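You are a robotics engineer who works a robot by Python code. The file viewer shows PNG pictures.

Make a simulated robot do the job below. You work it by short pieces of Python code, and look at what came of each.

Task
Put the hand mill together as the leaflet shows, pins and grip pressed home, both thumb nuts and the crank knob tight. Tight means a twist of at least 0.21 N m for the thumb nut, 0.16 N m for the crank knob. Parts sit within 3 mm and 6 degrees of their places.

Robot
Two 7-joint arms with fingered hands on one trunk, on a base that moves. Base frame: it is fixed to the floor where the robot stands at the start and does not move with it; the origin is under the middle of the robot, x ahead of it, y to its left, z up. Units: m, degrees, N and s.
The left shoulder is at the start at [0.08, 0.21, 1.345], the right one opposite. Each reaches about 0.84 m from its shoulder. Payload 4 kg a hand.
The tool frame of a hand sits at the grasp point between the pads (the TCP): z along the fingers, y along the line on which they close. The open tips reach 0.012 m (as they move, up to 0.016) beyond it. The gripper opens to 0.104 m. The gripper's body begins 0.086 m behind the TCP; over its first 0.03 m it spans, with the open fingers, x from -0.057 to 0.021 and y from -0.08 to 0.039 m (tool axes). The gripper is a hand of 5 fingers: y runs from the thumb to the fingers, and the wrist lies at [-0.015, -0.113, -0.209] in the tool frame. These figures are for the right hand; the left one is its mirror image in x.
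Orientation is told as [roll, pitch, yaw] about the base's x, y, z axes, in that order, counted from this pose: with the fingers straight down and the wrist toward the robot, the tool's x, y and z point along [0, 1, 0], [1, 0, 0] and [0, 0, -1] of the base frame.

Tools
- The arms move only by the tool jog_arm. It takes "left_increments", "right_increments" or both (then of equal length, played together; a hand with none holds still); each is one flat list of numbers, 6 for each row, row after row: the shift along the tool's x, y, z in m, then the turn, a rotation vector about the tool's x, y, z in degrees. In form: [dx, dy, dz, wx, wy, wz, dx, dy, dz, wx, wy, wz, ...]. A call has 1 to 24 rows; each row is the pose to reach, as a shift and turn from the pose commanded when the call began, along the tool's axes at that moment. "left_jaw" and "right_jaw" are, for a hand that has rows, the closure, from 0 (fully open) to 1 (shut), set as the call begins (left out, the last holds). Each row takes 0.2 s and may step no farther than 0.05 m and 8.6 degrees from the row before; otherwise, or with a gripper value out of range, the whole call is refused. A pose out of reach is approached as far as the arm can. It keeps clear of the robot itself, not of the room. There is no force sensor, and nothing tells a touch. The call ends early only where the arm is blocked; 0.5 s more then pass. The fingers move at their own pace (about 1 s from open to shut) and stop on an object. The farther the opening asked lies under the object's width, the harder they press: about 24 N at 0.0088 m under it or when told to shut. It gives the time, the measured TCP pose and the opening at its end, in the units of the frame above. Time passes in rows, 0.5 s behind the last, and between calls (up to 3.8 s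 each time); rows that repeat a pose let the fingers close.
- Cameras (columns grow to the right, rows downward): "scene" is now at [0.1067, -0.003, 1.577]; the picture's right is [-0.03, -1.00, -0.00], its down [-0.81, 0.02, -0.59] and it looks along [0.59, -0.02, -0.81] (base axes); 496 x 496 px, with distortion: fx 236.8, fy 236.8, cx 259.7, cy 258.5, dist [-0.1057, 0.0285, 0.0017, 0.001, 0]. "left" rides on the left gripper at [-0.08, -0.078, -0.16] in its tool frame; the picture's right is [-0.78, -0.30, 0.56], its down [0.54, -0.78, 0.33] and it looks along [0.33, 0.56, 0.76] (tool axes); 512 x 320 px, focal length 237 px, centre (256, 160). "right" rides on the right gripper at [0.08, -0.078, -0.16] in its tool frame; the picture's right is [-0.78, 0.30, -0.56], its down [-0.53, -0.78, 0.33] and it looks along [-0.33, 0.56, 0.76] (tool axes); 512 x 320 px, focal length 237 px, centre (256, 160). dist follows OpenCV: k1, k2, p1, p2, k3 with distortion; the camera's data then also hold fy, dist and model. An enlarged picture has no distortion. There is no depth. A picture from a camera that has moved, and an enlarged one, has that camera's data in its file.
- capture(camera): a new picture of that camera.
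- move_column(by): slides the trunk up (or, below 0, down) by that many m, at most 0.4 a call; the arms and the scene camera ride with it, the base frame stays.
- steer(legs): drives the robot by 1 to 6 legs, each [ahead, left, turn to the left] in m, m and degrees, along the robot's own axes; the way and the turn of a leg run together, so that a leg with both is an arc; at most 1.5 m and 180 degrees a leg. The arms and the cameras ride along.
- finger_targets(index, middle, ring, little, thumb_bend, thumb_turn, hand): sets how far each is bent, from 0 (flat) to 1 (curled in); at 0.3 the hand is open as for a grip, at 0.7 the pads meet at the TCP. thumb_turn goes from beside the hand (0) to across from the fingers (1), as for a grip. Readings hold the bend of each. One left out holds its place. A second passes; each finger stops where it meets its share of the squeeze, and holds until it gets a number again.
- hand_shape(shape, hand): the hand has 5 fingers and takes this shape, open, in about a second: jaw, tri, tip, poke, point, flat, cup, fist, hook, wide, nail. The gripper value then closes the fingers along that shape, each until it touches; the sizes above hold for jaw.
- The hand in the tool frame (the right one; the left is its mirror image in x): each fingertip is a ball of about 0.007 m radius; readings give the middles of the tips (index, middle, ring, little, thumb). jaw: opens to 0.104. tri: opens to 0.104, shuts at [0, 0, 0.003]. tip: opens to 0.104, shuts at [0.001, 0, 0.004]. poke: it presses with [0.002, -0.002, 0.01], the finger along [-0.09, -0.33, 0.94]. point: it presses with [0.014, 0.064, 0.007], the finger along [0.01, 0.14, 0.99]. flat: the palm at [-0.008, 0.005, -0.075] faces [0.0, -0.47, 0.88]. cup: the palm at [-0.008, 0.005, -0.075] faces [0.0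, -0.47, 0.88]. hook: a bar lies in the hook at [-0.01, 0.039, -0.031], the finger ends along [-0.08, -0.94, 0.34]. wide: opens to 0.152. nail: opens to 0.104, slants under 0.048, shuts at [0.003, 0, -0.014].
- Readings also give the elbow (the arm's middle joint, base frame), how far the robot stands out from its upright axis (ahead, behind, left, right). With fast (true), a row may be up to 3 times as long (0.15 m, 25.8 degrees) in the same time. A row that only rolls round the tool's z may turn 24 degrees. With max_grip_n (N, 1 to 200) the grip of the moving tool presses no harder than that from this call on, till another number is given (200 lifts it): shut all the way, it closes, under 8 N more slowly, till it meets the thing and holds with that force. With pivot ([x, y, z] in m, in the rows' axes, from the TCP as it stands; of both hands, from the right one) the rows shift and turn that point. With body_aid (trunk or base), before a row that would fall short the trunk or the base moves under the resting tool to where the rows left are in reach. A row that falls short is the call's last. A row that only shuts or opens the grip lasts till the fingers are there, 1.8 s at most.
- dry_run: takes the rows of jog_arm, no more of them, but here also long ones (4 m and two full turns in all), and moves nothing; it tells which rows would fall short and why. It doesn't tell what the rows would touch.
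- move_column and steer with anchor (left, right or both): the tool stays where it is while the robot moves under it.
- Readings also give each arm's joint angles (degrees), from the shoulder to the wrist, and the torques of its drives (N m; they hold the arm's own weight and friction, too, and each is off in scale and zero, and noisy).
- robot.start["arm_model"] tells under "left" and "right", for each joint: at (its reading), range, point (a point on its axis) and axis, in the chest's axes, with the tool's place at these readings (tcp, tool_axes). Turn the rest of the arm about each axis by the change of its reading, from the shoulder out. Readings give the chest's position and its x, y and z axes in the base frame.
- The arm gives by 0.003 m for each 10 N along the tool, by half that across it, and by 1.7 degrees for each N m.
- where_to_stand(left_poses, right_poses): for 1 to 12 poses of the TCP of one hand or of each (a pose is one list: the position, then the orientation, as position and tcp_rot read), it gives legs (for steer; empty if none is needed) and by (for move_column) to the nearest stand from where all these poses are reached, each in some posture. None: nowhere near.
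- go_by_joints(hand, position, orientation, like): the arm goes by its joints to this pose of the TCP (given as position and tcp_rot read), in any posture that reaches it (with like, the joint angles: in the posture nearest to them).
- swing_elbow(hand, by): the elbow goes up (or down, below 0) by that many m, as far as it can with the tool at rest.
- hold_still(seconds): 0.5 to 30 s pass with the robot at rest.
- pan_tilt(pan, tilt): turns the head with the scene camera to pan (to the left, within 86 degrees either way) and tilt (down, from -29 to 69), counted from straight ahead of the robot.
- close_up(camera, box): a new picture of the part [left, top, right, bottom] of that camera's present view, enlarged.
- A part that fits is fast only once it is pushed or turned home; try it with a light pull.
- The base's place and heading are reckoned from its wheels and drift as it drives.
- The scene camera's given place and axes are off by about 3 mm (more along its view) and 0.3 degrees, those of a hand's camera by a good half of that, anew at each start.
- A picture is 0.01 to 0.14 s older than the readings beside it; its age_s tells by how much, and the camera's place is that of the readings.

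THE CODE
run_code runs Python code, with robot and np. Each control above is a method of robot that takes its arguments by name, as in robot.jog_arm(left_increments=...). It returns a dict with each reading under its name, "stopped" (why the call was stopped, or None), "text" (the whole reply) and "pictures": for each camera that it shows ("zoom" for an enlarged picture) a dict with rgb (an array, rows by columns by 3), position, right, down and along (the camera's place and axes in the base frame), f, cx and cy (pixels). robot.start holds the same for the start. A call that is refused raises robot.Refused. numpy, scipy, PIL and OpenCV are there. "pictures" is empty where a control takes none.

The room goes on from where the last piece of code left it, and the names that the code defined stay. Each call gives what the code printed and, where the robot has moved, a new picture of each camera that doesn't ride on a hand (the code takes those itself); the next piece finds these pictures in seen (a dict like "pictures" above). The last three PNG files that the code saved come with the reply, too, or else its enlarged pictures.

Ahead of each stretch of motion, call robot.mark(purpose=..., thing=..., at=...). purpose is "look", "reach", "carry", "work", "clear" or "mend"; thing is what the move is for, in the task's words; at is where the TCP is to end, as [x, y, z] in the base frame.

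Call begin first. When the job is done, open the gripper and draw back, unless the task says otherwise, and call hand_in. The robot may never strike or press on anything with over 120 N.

Request:
begin()

```text
The code runs in /workdir/runs/start0.
t: 0.0
left_position: [0.4888, 0.0634, 1.1511]
left_tcp_rot: [0.0, 0.2, 0.0]
left_width: 0.1035
left_shape: jaw
left_bend: [0.3, 0.3, 0.3, 0.3, 0.3, 0.97]
left_fingertips: [[-0.0059, 0.0587, 0.0029], [0.0109, 0.0593, 0.0029], [0.0283, 0.0597, -0.0002], [0.0425, 0.0571, -0.0195], [0.0002, -0.0591, 0.0025]]
left_joint angles: [-43.7, 41.6, 24.1, 107.8, -28.9, -106.6, 1.6]
left_joint torques: [0.23, 7.57, -0.71, 2.24, -0.06, 1.1, -0.07]
left_elbow: [0.2106, 0.0765, 1.1066]
right_position: [0.4059, -0.2821, 1.1161]
right_tcp_rot: [0.1, 0.1, 0.0]
right_width: 0.1037
right_shape: jaw
right_bend: [0.3, 0.3, 0.3, 0.3, 0.3, 0.97]
right_fingertips: [[0.0059, 0.0579, 0.0033], [-0.0104, 0.0593, 0.0042], [-0.0279, 0.059, -0.0009], [-0.0428, 0.057, -0.0182], [0.0003, -0.059, 0.0015]]
right_joint angles: [-5.6, 24.3, 31.2, 127.9, 4.1, -115.3, -24.2]
right_joint torques: [0.07, 7.15, -0.21, 2.58, 0.33, 0.55, -0.05]
right_elbow: [0.1857, -0.1896, 1.0618]
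trunk travel left (down, up): [-0.72, 0.12]
robot x, y, heading: [0.0004, -0.0021, 0.1]
stands out: [0.565, 0.27, 0.3, 0.344]
chest position: [0.0036, -0.0014, 1.3437]
chest axes: [[1.0, 0.0, -0.0022], [0.0, 1.0, 0.0006], [0.0022, -0.0006, 1.0]]
head pan, tilt: [-1.5, 53.9]
at 0 s; pictures: scene
```

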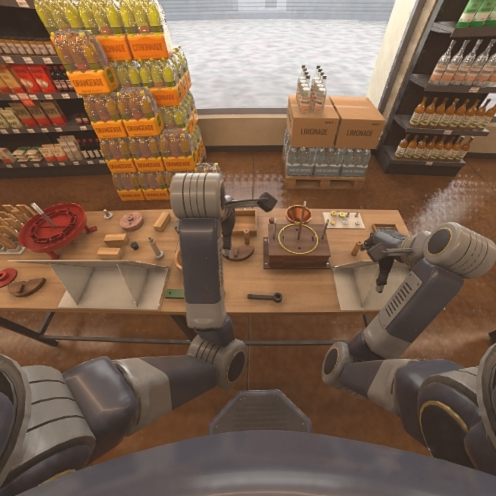

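```python
import json
print(robot.start.keys())
print(robot.start['arm_model'])
print({k:v for k,v in robot.start['pictures']['scene'].items() if k!='rgb'})
from PIL import Image
def save(p,name,scale=1):
    im=Image.fromarray(p['rgb'])
    if scale!=1: im=im.resize((int(im.width*scale),int(im.height*scale)),Image.LANCZOS)
    im.save(name)
r=robot.close_up(camera='scene',box=[220,180,400,330]); z1=r['pictures']['zoom']; print({k:(v if k!='rgb' else v.shape) for k,v in z1.items()})
save(z1,'a.png')
r=robot.close_up(camera='scene',box=[0,180,220,330]); z2=r['pictures']['zoom'];save(z2,'b.png')
r=robot.close_up(camera='scene',box=[0,0,496,496]); z3=r['pictures']['zoom'];save(z3,'c.png')
```

```text
dict_keys(['stopped', 'text', 't', 'left_position', 'left_tcp_rot', 'left_width', 'left_shape', 'left_bend', 'left_fingertips', 'left_joint angles', 'left_joint torques', 'left_elbow', 'right_position', 'right_tcp_rot', 'right_width', 'right_shape', 'right_bend', 'right_fingertips', 'right_joint angles', 'right_joint torques', 'right_elbow', 'trunk travel left (down, up)', 'robot x, y, heading', 'stands out', 'chest position', 'chest axes', 'head pan, tilt', 'pictures', 'arm_model'])
{'left': {'at': [-43.69, 41.61, 24.12, 107.79, -28.92, -106.62, 1.63], 'range': [[-107.0, 107.0], [-66.0, 124.0], [-147.0, 147.0], [2.0, 147.0], [-164.0, 164.0], [-115.0, 115.0], [-172.0, 172.0]], 'point': [[0.0769, 0.2109, 0.0701], [0.077, 0.2109, 0.0001], [0.1204, 0.1695, -0.067], [0.2061, 0.0766, -0.2359], [0.2488, 0.0839, -0.1479], [0.3692, 0.0784, 0.0167], [0.4115, 0.0784, -0.0391]], 'axis': [[-0.0022, 0.0006, 1.0], [-0.6907, -0.7231, -0.0011], [-0.4819, 0.4592, 0.7463], [-0.4101, -0.8708, 0.271], [-0.5901, 0.0267, -0.8069], [-0.0227, -0.9996, -0.0166], [-0.6045, 0.0005, 0.7966]], 'slides': [False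, False, False, False, False, False, False], 'tcp': [0.4834, 0.0633, -0.1922], 'tool_axes': [[0.0001, 1.0, -0.0006], [1.0, 0.0, 0.0034], [0.0034, -0.0006, -1.0]]}, 'right': {'at': [-5.55, 24.26, 31.18, 127.95, 4.07, -115.34, -24.21], 'range': [[-107.0, 107.0], [-66.0, 124.0], [-147.0, 147.0], [2.0, 147.0], [-164.0, 164.0], [-115.0, 115.0], [-172.0, 172.0]], 'point': [[0.0769, -0.2091, 0.0704], [0.077, -0.2091, 0.0004], [0.114, -0.2056, -0.0816], [0.1838, -0.1886, -0.2799], [0.2054, -0.2194, -0.1894], [0.2867, -0.295, -0.0182], [0.329, -0.295, -0.074]], 'axis': [[0.0022, -0.0006, -1.0], [0.0967, -0.9953, 0.0009], [0.4109, 0.0391, -0.9108], [-0.3866, -0.8973, -0.213], [0.3984, -0.3708, 0.8389], [-0.3266, -0.912, -0.248], [0.6041, 0.0003, -0.7969]], 'slides': [False, False, False, False, False, False, False], 'tcp': [0.4007, -0.28, -0.2271], 'tool_axes': [[-0.0002, 1.0, 0.0002], [1.0, 0.0002, 0.0029], [0.0029, 0.0002, -1.0]]}}
{'position': array([ 0.1067, -0.003 ,  1.577 ]), 'right': array([-2.700e-02, -9.996e-01, -6.000e-04]), 'down': array([-0.8087,  0.0222, -0.5878]), 'along': array([ 0.5876, -0.0154, -0.809 ]), 'f': 236.8, 'cx': 259.7, 'cy': 258.5, 'fy': 236.8, 'dist': array([-0.1057,  0.0285,  0.0017,  0.001 ,  0.    ]), 'model': 'radial', 'age_s': 0.047}
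{'position': array([ 0.1067, -0.003 ,  1.577 ]), 'right': array([-2.700e-02, -9.996e-01, -6.000e-04]), 'down': array([-0.8087,  0.0222, -0.5878]), 'along': array([ 0.5876, -0.0154, -0.809 ]), 'f': 626.8, 'cx': 106.9, 'cy': 258.6, 'age_s': 0.047, 'rgb': (496, 496, 3)}
at 0 s; pictures: a.png, b.png, c.png
```

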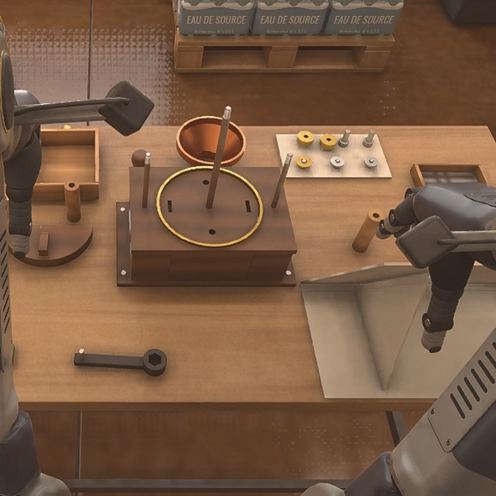

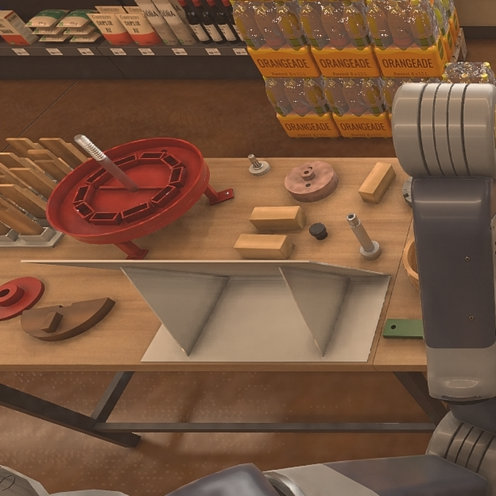

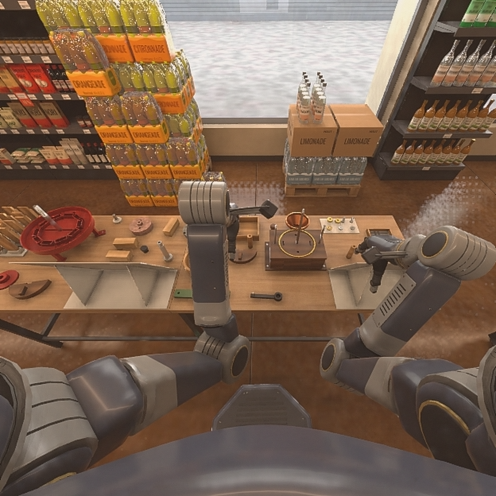

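```python
rl=robot.capture(camera='left')['pictures']['left']; rr=robot.capture(camera='right')['pictures']['right']
save(rl,'a.png',2);save(rr,'b.png',2)
print({k:v for k,v in rl.items() if k!='rgb'})
r=robot.close_up(camera='scene',box=[320,200,440,320]);save(r['pictures']['zoom'],'c.png',2)
```

```text
{'position': array([ 0.4104, -0.0172,  1.3099]), 'right': array([-0.2976, -0.7761, -0.5561]), 'down': array([-0.7777,  0.5349, -0.3305]), 'along': array([ 0.5539,  0.3341, -0.7627]), 'f': 236.8, 'cx': 256.0, 'cy': 160.0, 'age_s': 0.033}
at 0 s; pictures: a.png, b.png, c.png
```

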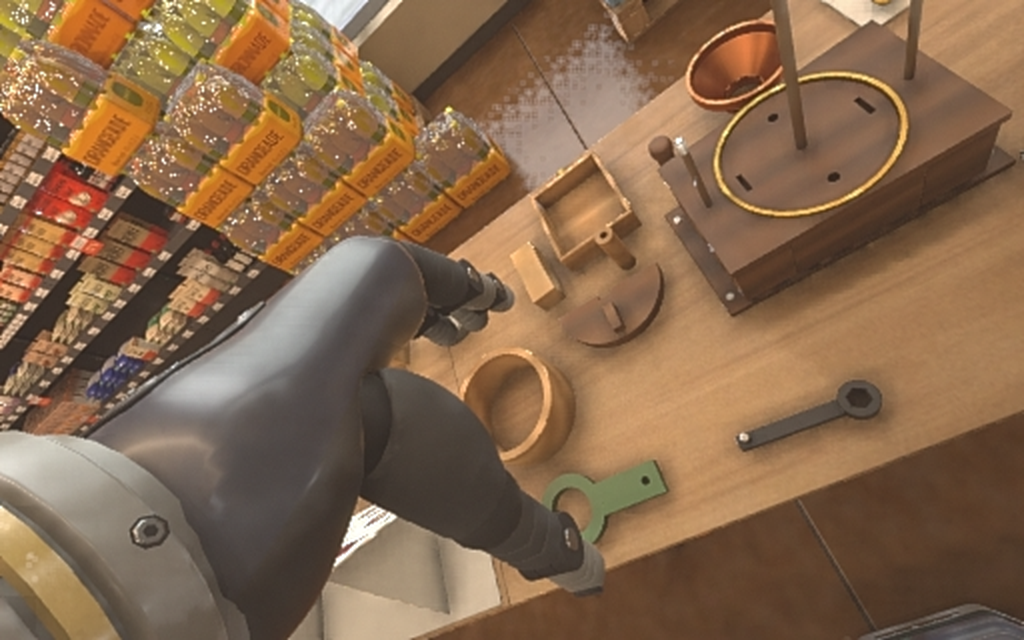

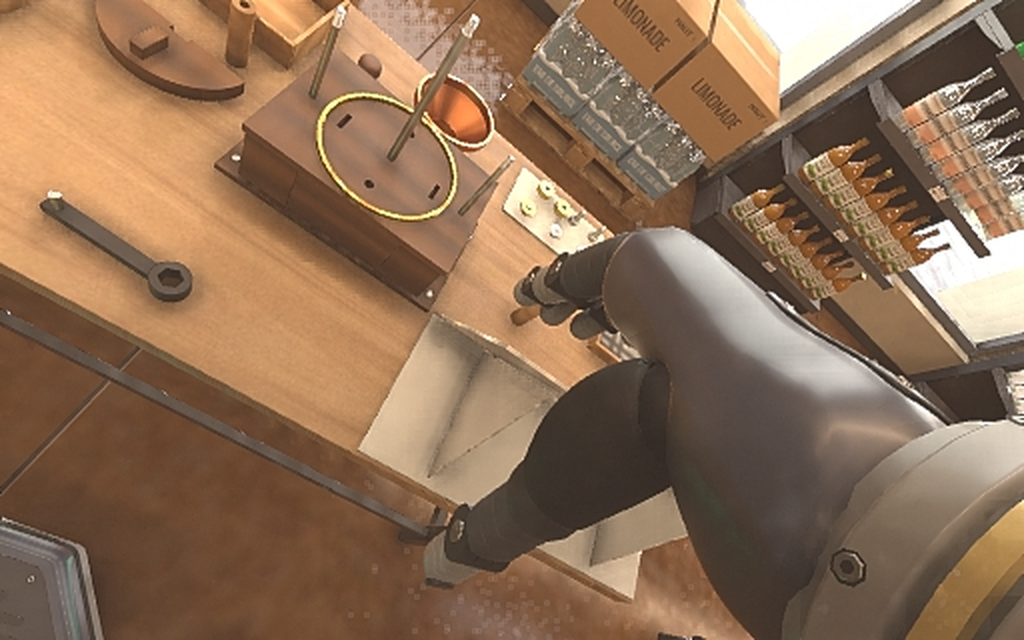

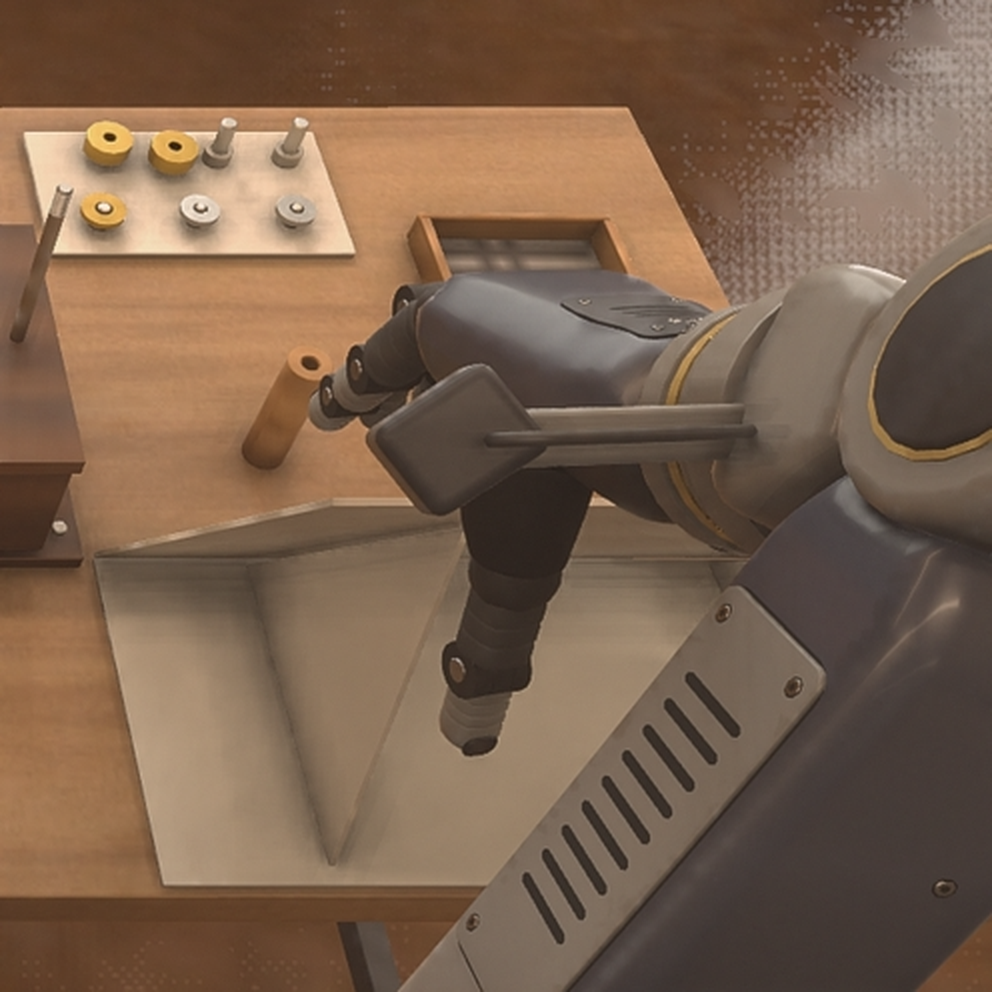

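```python
import cv2
def ray(p,u,v):
    if 'dist' in p and p.get('dist') is not None:
        K=np.array([[p['f'],0,p['cx']],[0,p.get('fy',p['f']),p['cy']],[0,0,1]])
        x,y=cv2.undistortPoints(np.array([[[u,v]]],float),K,np.array(p['dist'],float))[0,0]
    else:
        x,y=(u-p['cx'])/p['f'],(v-p['cy'])/p['f']
    d=np.array(p['right'])*x+np.array(p['down'])*y+np.array(p['along'])
    return np.array(p['position'],float),d/np.linalg.norm(d)
def onz(p,u,v,z):
    o,d=ray(p,u,v); return o+d*(z-o[2])/d[2]
def tri(*obs):
    A=np.zeros((3,3));b=np.zeros(3);rs=[]
    for p,u,v in obs:
        o,d=ray(p,u,v);M=np.eye(3)-np.outer(d,d);A+=M;b+=M@o;rs.append((o,M))
    X=np.linalg.solve(A,b)
    return X,[round(float(np.linalg.norm(M@(X-o))),4) for o,M in rs]
def proj(p,X):
    d=np.array(X)-np.array(p['position']);x=d@p['right']/(d@p['along']);y=d@p['down']/(d@p['along'])
    if 'dist' in p and p.get('dist') is not None:
        k1,k2,p1,p2,k3=p['dist'];r2=x*x+y*y;k=1+k1*r2+k2*r2*r2+k3*r2**3
        x,y=x*k+2*p1*x*y+p2*(r2+2*x*x),y*k+p1*(r2+2*y*y)+2*p2*x*y
    return np.array([p['cx']+p['f']*x,p['cy']+p.get('fy',p['f'])*y])
np.set_printoptions(precision=4,suppress=True)
print('crank hex',tri((z1,154.5,359),(rl,860/2,397/2),(rr,171/2,278/2)))
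print('spindle top',tri((z1,227.5,108),(rr,474/2,16/2)))
print('spindle bottom',tri((z1,209.5,207),(rl,801/2,147/2),(rr,392/2,158/2)))
print('hole near',tri((z1,212,232),(rl,834/2,177/2),(rr,370/2,184/2)))
print('screw',tri((z1,122.5,272),(rl,730/2,296/2),(rr,236/2,157/2)))
S0=robot.start['pictures']['scene']
for n,(u,v) in dict(a=(399,210),b=(260,311),c=(260,210)).items(): print(n,onz(S0,u,v,0.8))
for n,(u,v) in dict(pallet_l=(285,190),pallet_r=(363,190),orange_r=(215,198),orange_l=(115,198),shelf=(385,175),shelf2=(470,175),wall=(250,147),lshelf=(80,165)).items(): print(n,onz(S0,u,v,0.))
```

```text
crank hex (array([ 0.5026, -0.0813,  0.7897]), [0.0023, 0.0035, 0.0032])
spindle top (array([ 0.7246, -0.1728,  1.0463]), [0.0006, 0.0006])
spindle bottom (array([ 0.7181, -0.1741,  0.8584]), [0.0019, 0.0051, 0.0039])
hole near (array([ 0.6679, -0.1721,  0.8613]), [0.0023, 0.0043, 0.0034])
screw (array([ 0.6568, -0.044 ,  0.78  ]), [0.0032, 0.0046, 0.0036])
a [ 0.9523 -0.7207  0.8   ]
b [ 0.4436 -0.0127  0.8   ]
c [ 0.9584 -0.0269  0.8   ]
pallet_l [ 2.1397 -0.3242  0.    ]
pallet_r [ 2.1382 -1.1734  0.    ]
orange_r [2.0324 0.405  0.    ]
orange_l [2.1001 1.4995 0.    ]
shelf [ 2.4234 -1.5322  0.    ]
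shelf2 [ 2.4685 -2.6751  0.    ]
wall [3.0502 0.0454 0.    ]
lshelf [2.8096 2.2434 0.    ]
at 0 s; pictures: none, as the robot has not moved
```

```python
robot.mark(purpose='look',thing='way round the table to the leaflet',at=[0.41,-0.28,1.12])
r=robot.pan_tilt(pan=-60,tilt=40)
print(r['text'])
```

```text
t: 1.7
left_position: [0.4884, 0.0634, 1.151]
left_tcp_rot: [0.1, 0.2, 0.0]
left_width: 0.1035
left_shape: jaw
left_bend: [0.3, 0.3, 0.3, 0.3, 0.3, 0.97]
left_fingertips: [[-0.0059, 0.0587, 0.0029], [0.0109, 0.0593, 0.0029], [0.0283, 0.0597, -0.0002], [0.0425, 0.0571, -0.0195], [0.0002, -0.0591, 0.0025]]
left_joint angles: [-43.7, 41.6, 24.1, 107.8, -29.0, -106.7, 1.6]
left_joint torques: [0.13, 7.58, -0.9, 2.23, -0.09, 1.09, -0.08]
left_elbow: [0.2106, 0.0765, 1.1066]
right_position: [0.4061, -0.2818, 1.1163]
right_tcp_rot: [0.1, 0.1, 0.0]
right_width: 0.1037
right_shape: jaw
right_bend: [0.3, 0.3, 0.3, 0.3, 0.3, 0.97]
right_fingertips: [[0.0059, 0.0579, 0.0033], [-0.0104, 0.0593, 0.0042], [-0.0279, 0.059, -0.0009], [-0.0428, 0.057, -0.0182], [0.0003, -0.059, 0.0015]]
right_joint angles: [-5.6, 24.4, 31.1, 127.9, 4.0, -115.5, -24.2]
right_joint torques: [0.16, 7.37, -0.59, 2.47, 0.38, 0.54, 0.01]
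right_elbow: [0.184, -0.1888, 1.0645]
trunk travel left (down, up): [-0.72, 0.12]
robot x, y, heading: [0.0004, -0.0021, 0.1]
stands out: [0.564, 0.27, 0.3, 0.344]
chest position: [0.0035, -0.0014, 1.3437]
chest axes: [[1.0, 0.0, -0.0022], [0.0, 1.0, 0.0007], [0.0022, -0.0007, 1.0]]
head pan, tilt: [-59.9, 40.0]
at 2 s; pictures: scene
```

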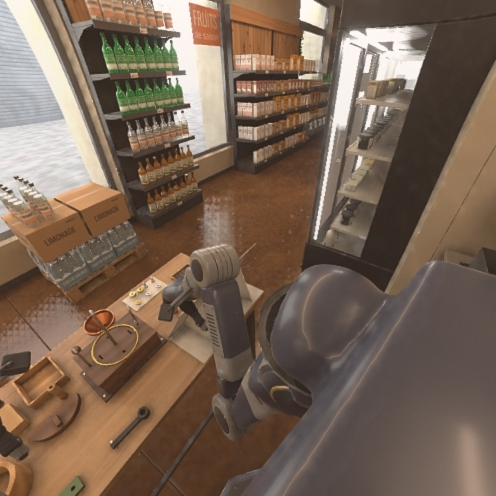

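```python
S1=seen['scene']
for n,(u,v) in dict(fr1=(302,270),fr2=(340,275),fr3=(385,292),shelf=(155,229),shelfb=(203,203),pal=(143,262),pal2=(75,303)).items(): print(n,onz(S1,u,v,0.))
for n,(u,v) in dict(t1=(185,253),t2=(264,291)).items(): print(n,onz(S1,u,v,0.775))
r=robot.close_up(camera='scene',box=[170,180,410,420]);z4=r['pictures']['zoom'];save(z4,'a.png',2)
```

```text
fr1 [ 0.5706 -1.7722  0.    ]
fr2 [ 0.2187 -1.8927  0.    ]
fr3 [-0.2126 -1.881   0.    ]
shelf [ 2.4534 -1.5517  0.    ]
shelfb [ 2.3813 -2.3937  0.    ]
pal [ 2.0582 -1.0479  0.    ]
pal2 [ 2.1531 -0.3421  0.    ]
t1 [ 0.9481 -0.7498  0.775 ]
t2 [ 0.4285 -0.7261  0.775 ]
at 2 s; pictures: a.png
```

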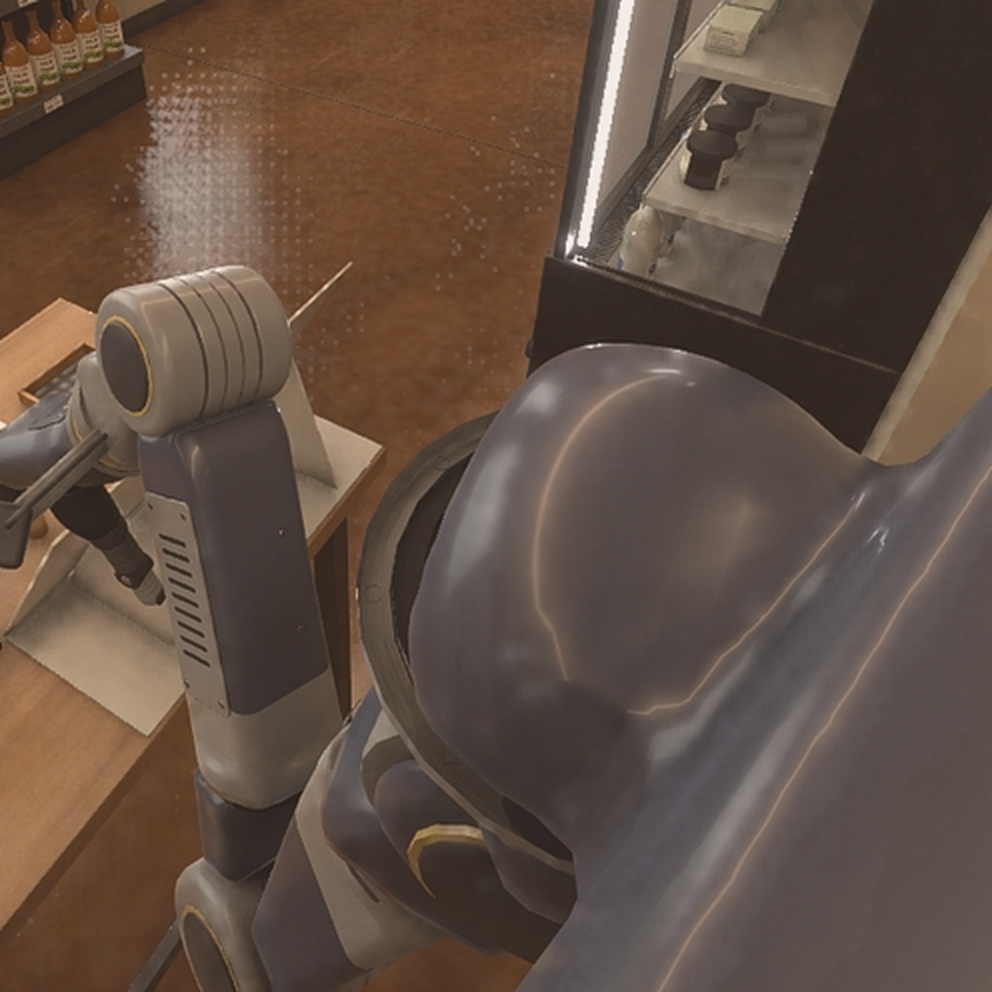

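```python
zc=None
r=robot.pan_tilt(pan=-85,tilt=35)
S2=robot.capture(camera='scene')['pictures']['scene']
save(S2,'a.png',2)
print(tri((S0,320+330/992*120,200+500/992*120),(rr,250,172.5)))
print(onz(z4,351/2,263/2,1.0),onz(z4,351/2,263/2,1.05))
```

```text
(array([ 0.5011, -0.3145,  1.0092]), [0.0025, 0.0025])
[ 0.4937 -0.7628  1.    ] [ 0.4586 -0.7051  1.05  ]
at 3 s; pictures: scene, a.png
```

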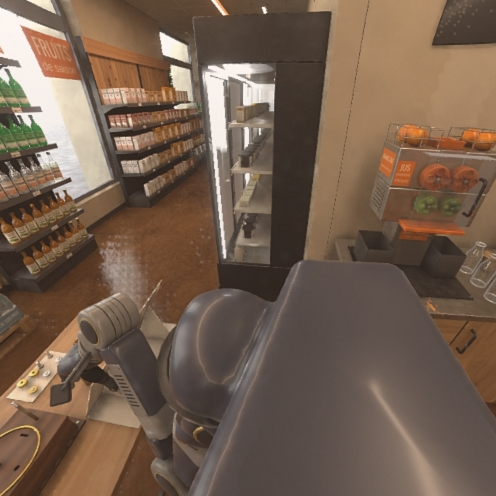

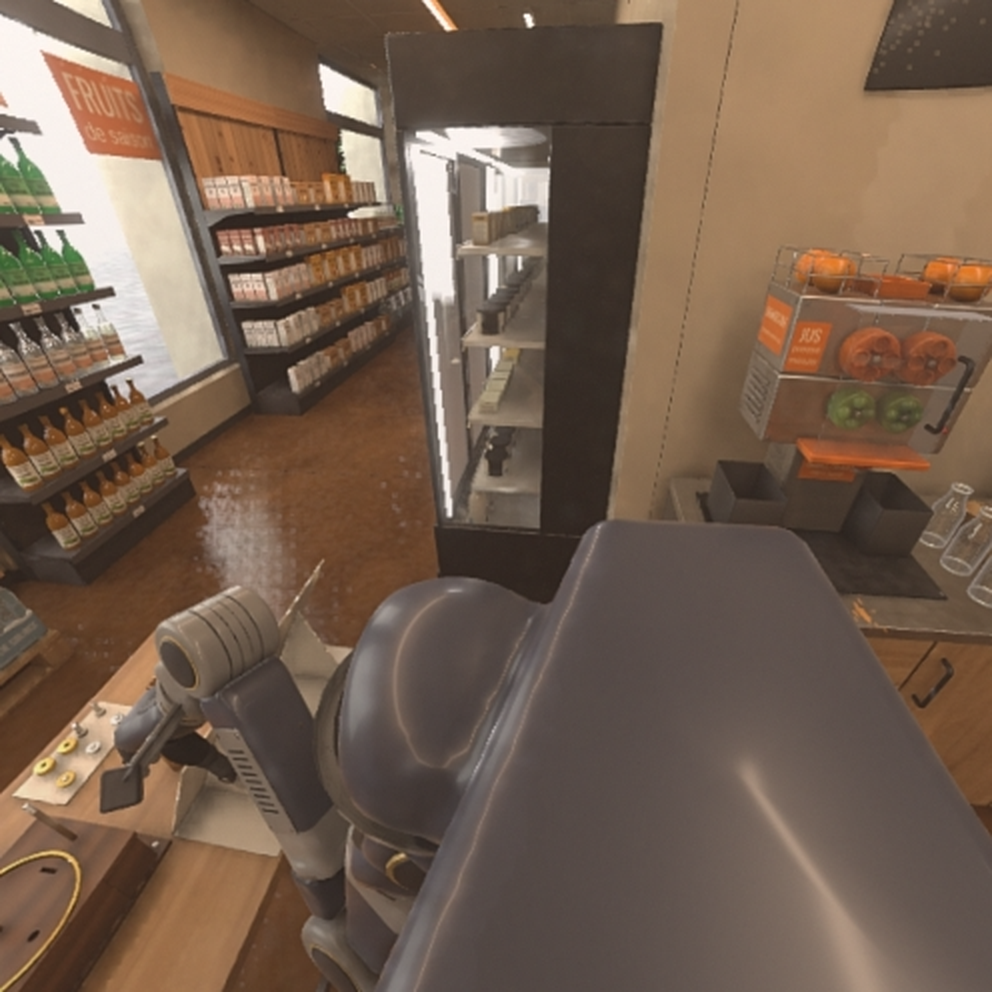

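```python
for z in (0.85,0.9,0.95):
    print(z,[onz(S2,u/2,v/2,z) for u,v in [(668,478),(675,520),(865,632),(992,638)]])
print(onz(S2,992/2,805/2,0.0),onz(S2,992/2,805/2,0.1))
print(tri((S2,334,239),(S1,446,251)))
print(onz(S2,440/2,570/2,0))
print(S2['position'])
```

```text
0.85 [array([-0.3172, -1.4144,  0.85  ]), array([-0.2973, -1.1818,  0.85  ]), array([-0.6435, -0.7977,  0.85  ]), array([-0.9287, -0.7979,  0.85  ])]
0.9 [array([-0.2934, -1.3265,  0.9   ]), array([-0.2748, -1.1093,  0.9   ]), array([-0.5981, -0.7506,  0.9   ]), array([-0.8644, -0.7508,  0.9   ])]
0.95 [array([-0.2696, -1.2386,  0.95  ]), array([-0.2524, -1.0368,  0.95  ]), array([-0.5527, -0.7036,  0.95  ]), array([-0.8   , -0.7038,  0.95  ])]
[-1.4752 -0.8478  0.    ] [-1.3807 -0.8005  0.1   ]
(array([-0.2653, -1.2185,  0.9581]), [0.0029, 0.0029])
[ 0.6    -1.8565 -0.    ]
[ 0.0412 -0.0888  1.6038]
at 3 s; pictures: none, as the robot has not moved
```

```python
r=robot.pan_tilt(pan=65,tilt=38)
S3=robot.capture(camera='scene')['pictures']['scene']
save(S3,'a.png',2)
```

```text
at 6 s; pictures: scene, a.png
```

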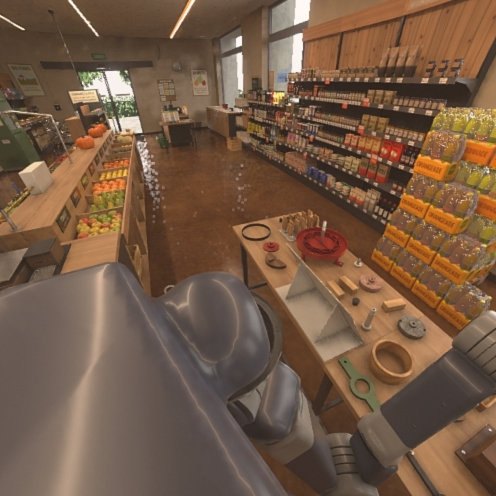

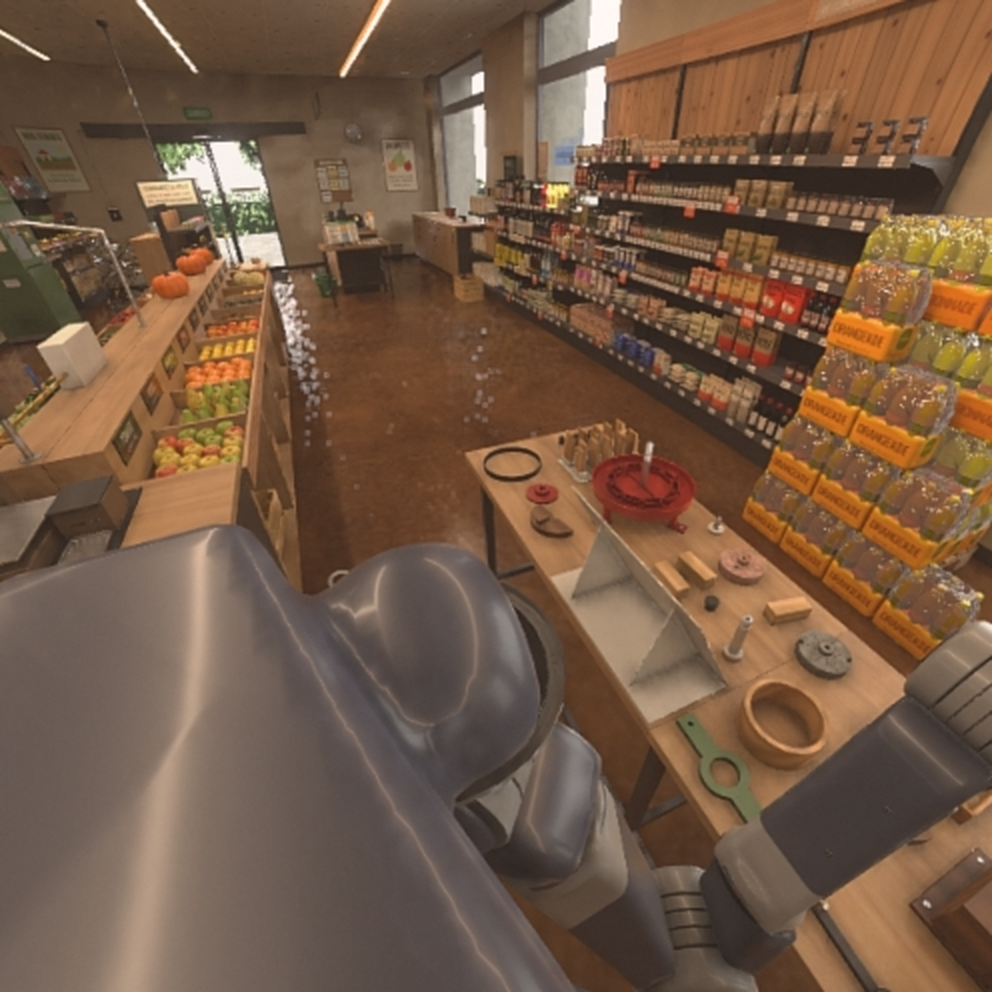

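```python
for n,(u,v,z) in dict(tc1=(465,452,.775),tc2=(625,425,.775),fruit1=(243,470,.8),fruit2=(238,520,.8),fruitf=(300,590,0),fruitf2=(290,400,0),ring=(340,577,0.0),ring2=(340,577,0.3),orange=(745,520,0),orange2=(900,650,0)).items(): print(n,onz(S3,u/2,v/2,z))
for z in (0.1,0.2,0.3): print([onz(S0,u,v,z) for u,v in [(240,391),(280,391),(211,420),(311,420)]])
print(tri((S0,240,391),(rl,965/2,605/2)))
print(tri((S0,280,391),(rr,75/2,545/2)))
r=robot.close_up(camera='scene',box=[130,240,230,340]);save(r['pictures']['zoom'],'a.png',1)
r=robot.close_up(camera='scene',box=[320,270,470,420]);z5=r['pictures']['zoom'];save(z5,'b.png',2)
```

```text
tc1 [0.4969 1.4435 0.775 ]
tc2 [1.1168 1.3791 0.775 ]
fruit1 [-0.2178  1.6206  0.8   ]
fruit2 [-0.2274  1.3322  0.8   ]
fruitf [-0.2354  1.868   0.    ]
fruitf2 [-0.147   4.2145  0.    ]
ring [-0.0461  1.8762 -0.    ]
ring2 [-0.0243  1.5388  0.3   ]
orange [2.0536 1.3785 0.    ]
orange2 [2.0035 0.4254 0.    ]
[array([0.2656, 0.1045, 0.1   ]), array([ 0.2598, -0.1196,  0.1   ]), array([0.1245, 0.2578, 0.1   ]), array([ 0.1105, -0.2749,  0.1   ])]
[array([0.2548, 0.0972, 0.2   ]), array([ 0.2494, -0.1117,  0.2   ]), array([0.1233, 0.2401, 0.2   ]), array([ 0.1103, -0.2565,  0.2   ])]
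[array([0.2441, 0.09  , 0.3   ]), array([ 0.239 , -0.1038,  0.3   ]), array([0.1221, 0.2224, 0.3   ]), array([ 0.11  , -0.2381,  0.3   ])]
(array([0.2623, 0.0057, 0.486 ]), [0.0804, 0.0804])
(array([ 0.2564, -0.1076,  0.1851]), [0.0076, 0.0076])
at 6 s; pictures: a.png, b.png
```

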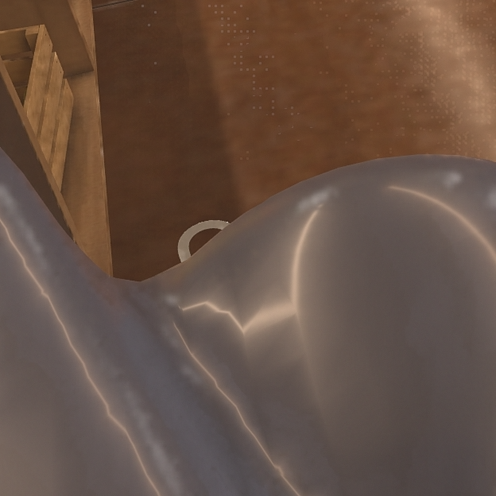

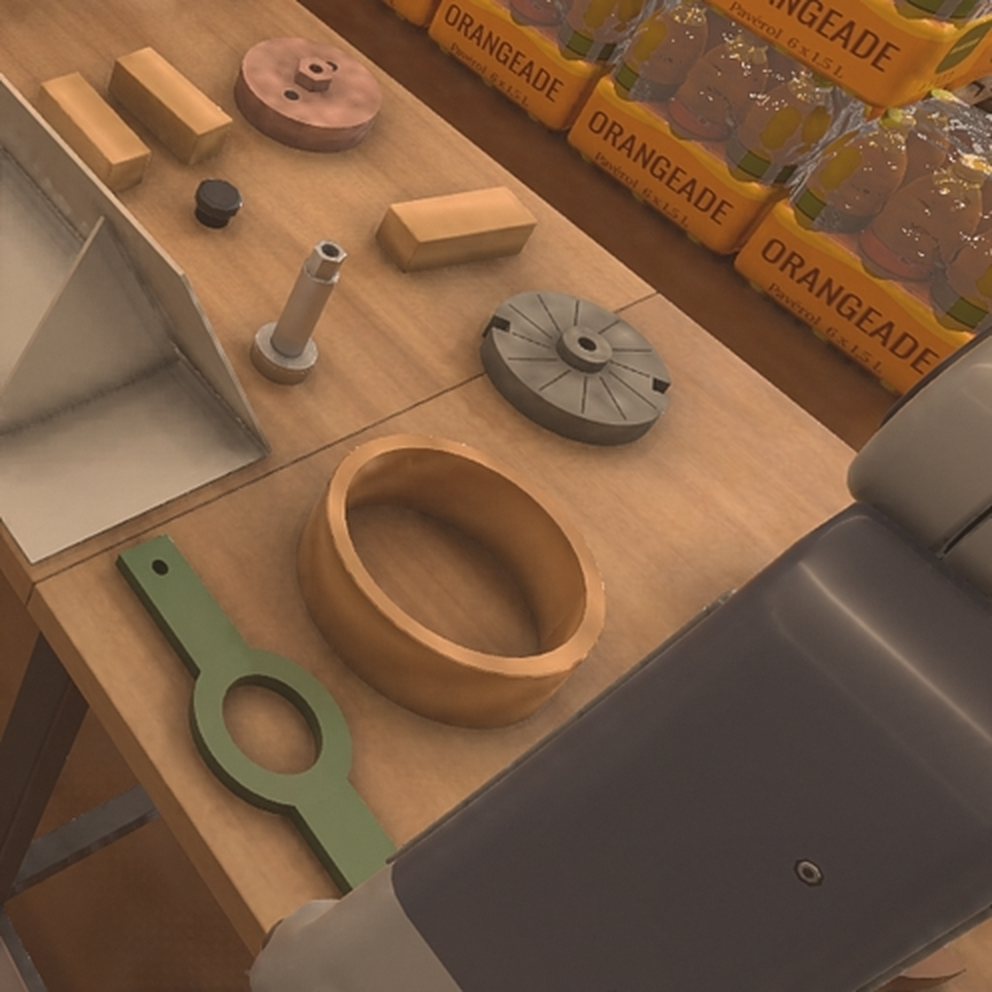

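```python
def leg(p0,p1):
    th0=np.radians(p0[2]);dth=np.radians(p1[2]-p0[2])
    d=np.array(p1[:2])-np.array(p0[:2]);c,s=np.cos(th0),np.sin(th0)
    d=np.array([c*d[0]+s*d[1],-s*d[0]+c*d[1]])
    if abs(dth)>1e-6:
        V=np.array([[np.sin(dth),-(1-np.cos(dth))],[1-np.cos(dth),np.sin(dth)]])/dth
        d=np.linalg.solve(V,d)
    return [float(d[0]),float(d[1]),float(np.degrees(dth))]
robot.mark(purpose='reach',thing='working side of the table, where the leaflet faces',at=[0.15,-0.72,1.12])
robot.pan_tilt(pan=-40,tilt=48)
r=robot.steer(legs=[leg([0,0,0],[0.06,-0.22,-45])])
print(r['stopped'],r['robot x, y, heading'])
S4=robot.capture(camera='scene')['pictures']['scene'];save(S4,'a.png',2)
rr=robot.capture(camera='right')['pictures']['right'];save(rr,'b.png',2)
```

```text
None [0.0614, -0.2149, -46.4]
at 11 s; pictures: scene, a.png, b.png
```

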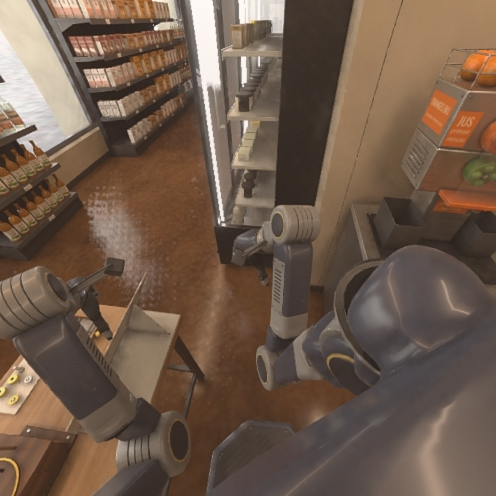

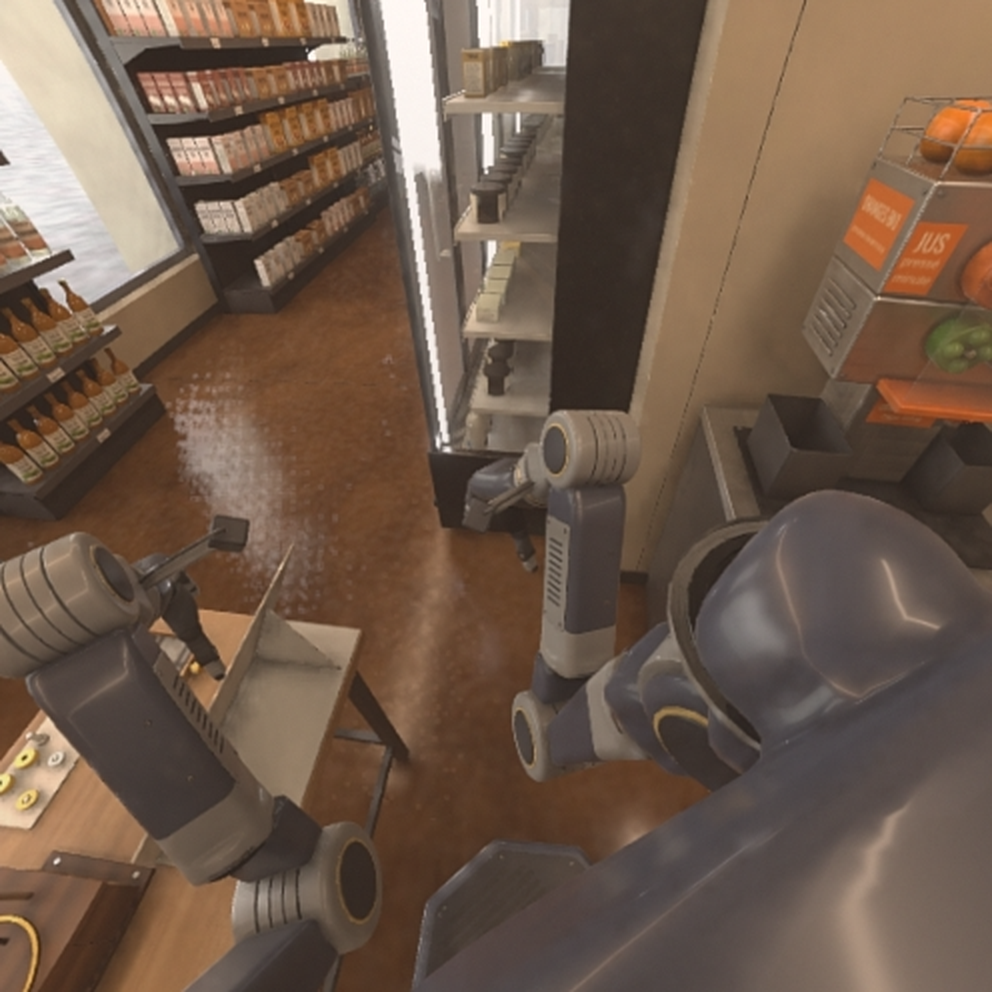

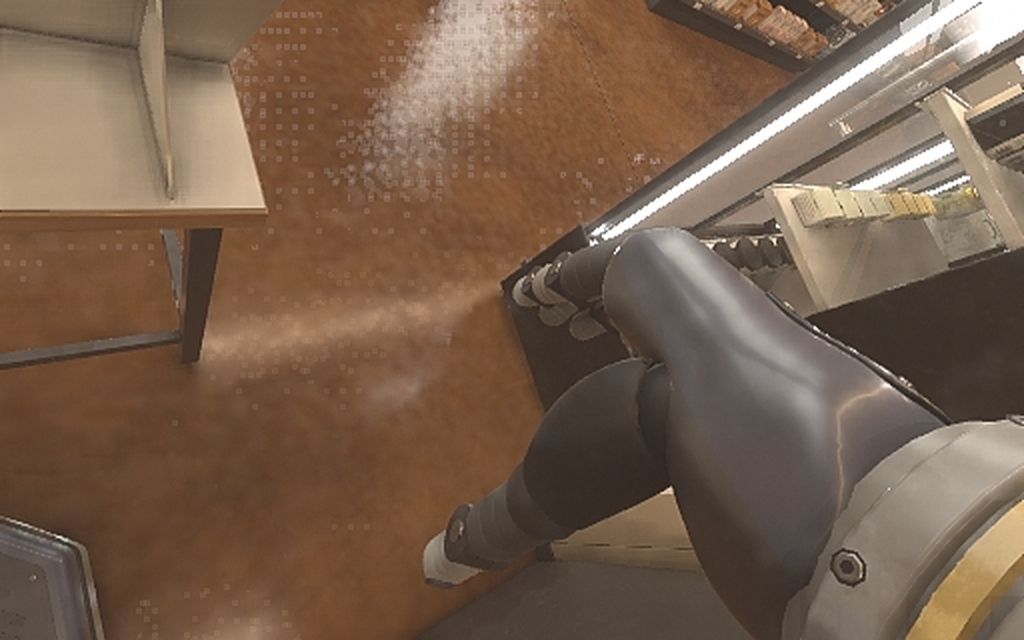

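```python
for n,(u,v) in dict(leg=(190,362),fridge=(502,290),cab=(535,562),cab2=(415,638)).items(): print(n,onz(rr,u/2,v/2,0))
print(onz(rr,267/2,212/2,.775),onz(S4,361/2,630/2,.775),onz(S4,405/2,757/2,0),onz(S4,440/2,527/2,0),onz(S4,645/2,585/2,0))
print(tri((S4,703/2,406/2),(S2,334,239)), onz(S4,728/2,518/2,0.9))
```

```text
leg [ 0.4745 -0.7026 -0.    ]
fridge [ 0.4989 -1.6543  0.    ]
cab [-0.3443 -1.3943  0.    ]
cab2 [-0.3257 -0.9954  0.    ]
[ 0.4204 -0.7371  0.775 ] [ 0.4212 -0.7299  0.775 ] [ 0.4755 -0.6952  0.    ] [ 0.5296 -1.6514  0.    ] [-0.3445 -1.4037  0.    ]
(array([-0.289 , -1.2978,  0.9216]), [0.006, 0.006]) [-0.2818 -0.9552  0.9   ]
at 11 s; pictures: none, as the robot has not moved
```

```python
robot.mark(purpose='reach',thing='working side of the table, where the leaflet faces',at=[0.95,-0.1,1.12])
P=[r['robot x, y, heading'],[0.07,-0.78,-10],[0.32,-1.17,25],[1.0,-1.2,80]]
r=robot.steer(legs=[leg(P[i],P[i+1]) for i in range(len(P)-1)])
print(r['stopped'],r['robot x, y, heading'])
r=robot.pan_tilt(pan=0,tilt=48)
S5=robot.capture(camera='scene')['pictures']['scene'];save(S5,'a.png',2)
```

```text
None [0.9951, -1.2189, 78.3]
at 21 s; pictures: scene, a.png
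```

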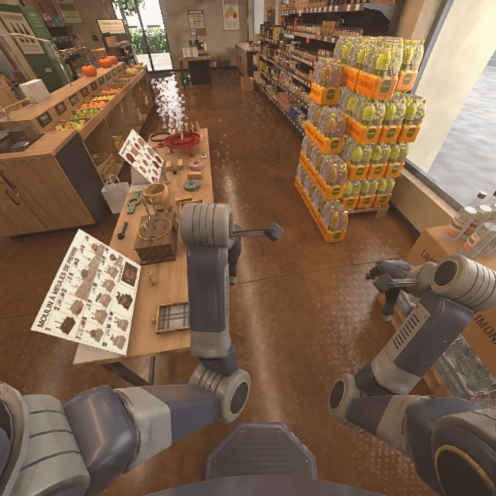

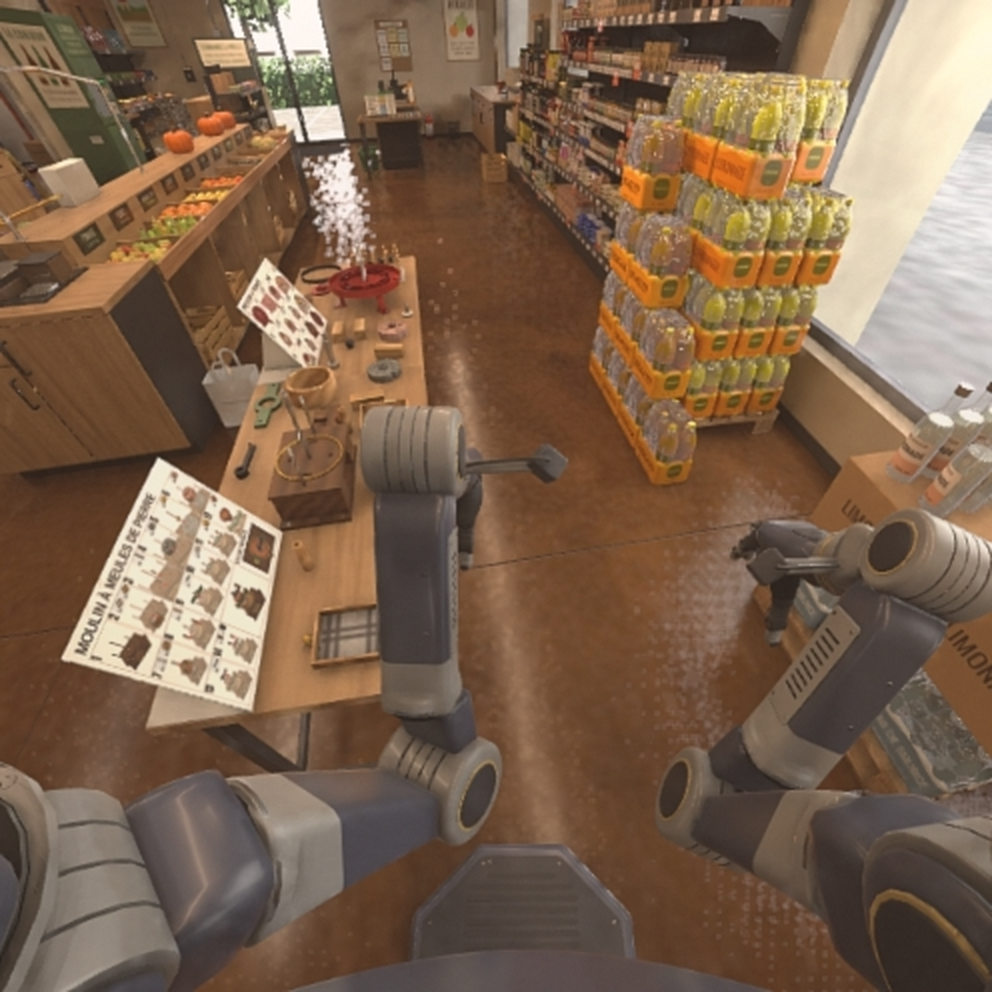

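```python
for n,(u,v) in dict(c1=(146,728),c2=(380,697),c3=(415,257),c4=(428,400)).items(): print(n,onz(S5,u/2,v/2,0.775))
r=robot.close_up(camera='scene',box=[25,225,165,365]);z6=r['pictures']['zoom'];save(z6,'a.png',2)
r=robot.close_up(camera='scene',box=[135,280,215,360]);z7=r['pictures']['zoom'];save(z7,'b.png',2)
r=robot.close_up(camera='scene',box=[115,175,205,265]);z8=r['pictures']['zoom'];save(z8,'c.png',2)
```

```text
c1 [ 0.4327 -0.7442  0.775 ]
c2 [ 0.8441 -0.7605  0.775 ]
c3 [1.0219 1.3744 0.775 ]
c4 [0.9985 0.1166 0.775 ]
at 21 s; pictures: a.png, b.png, c.png
```

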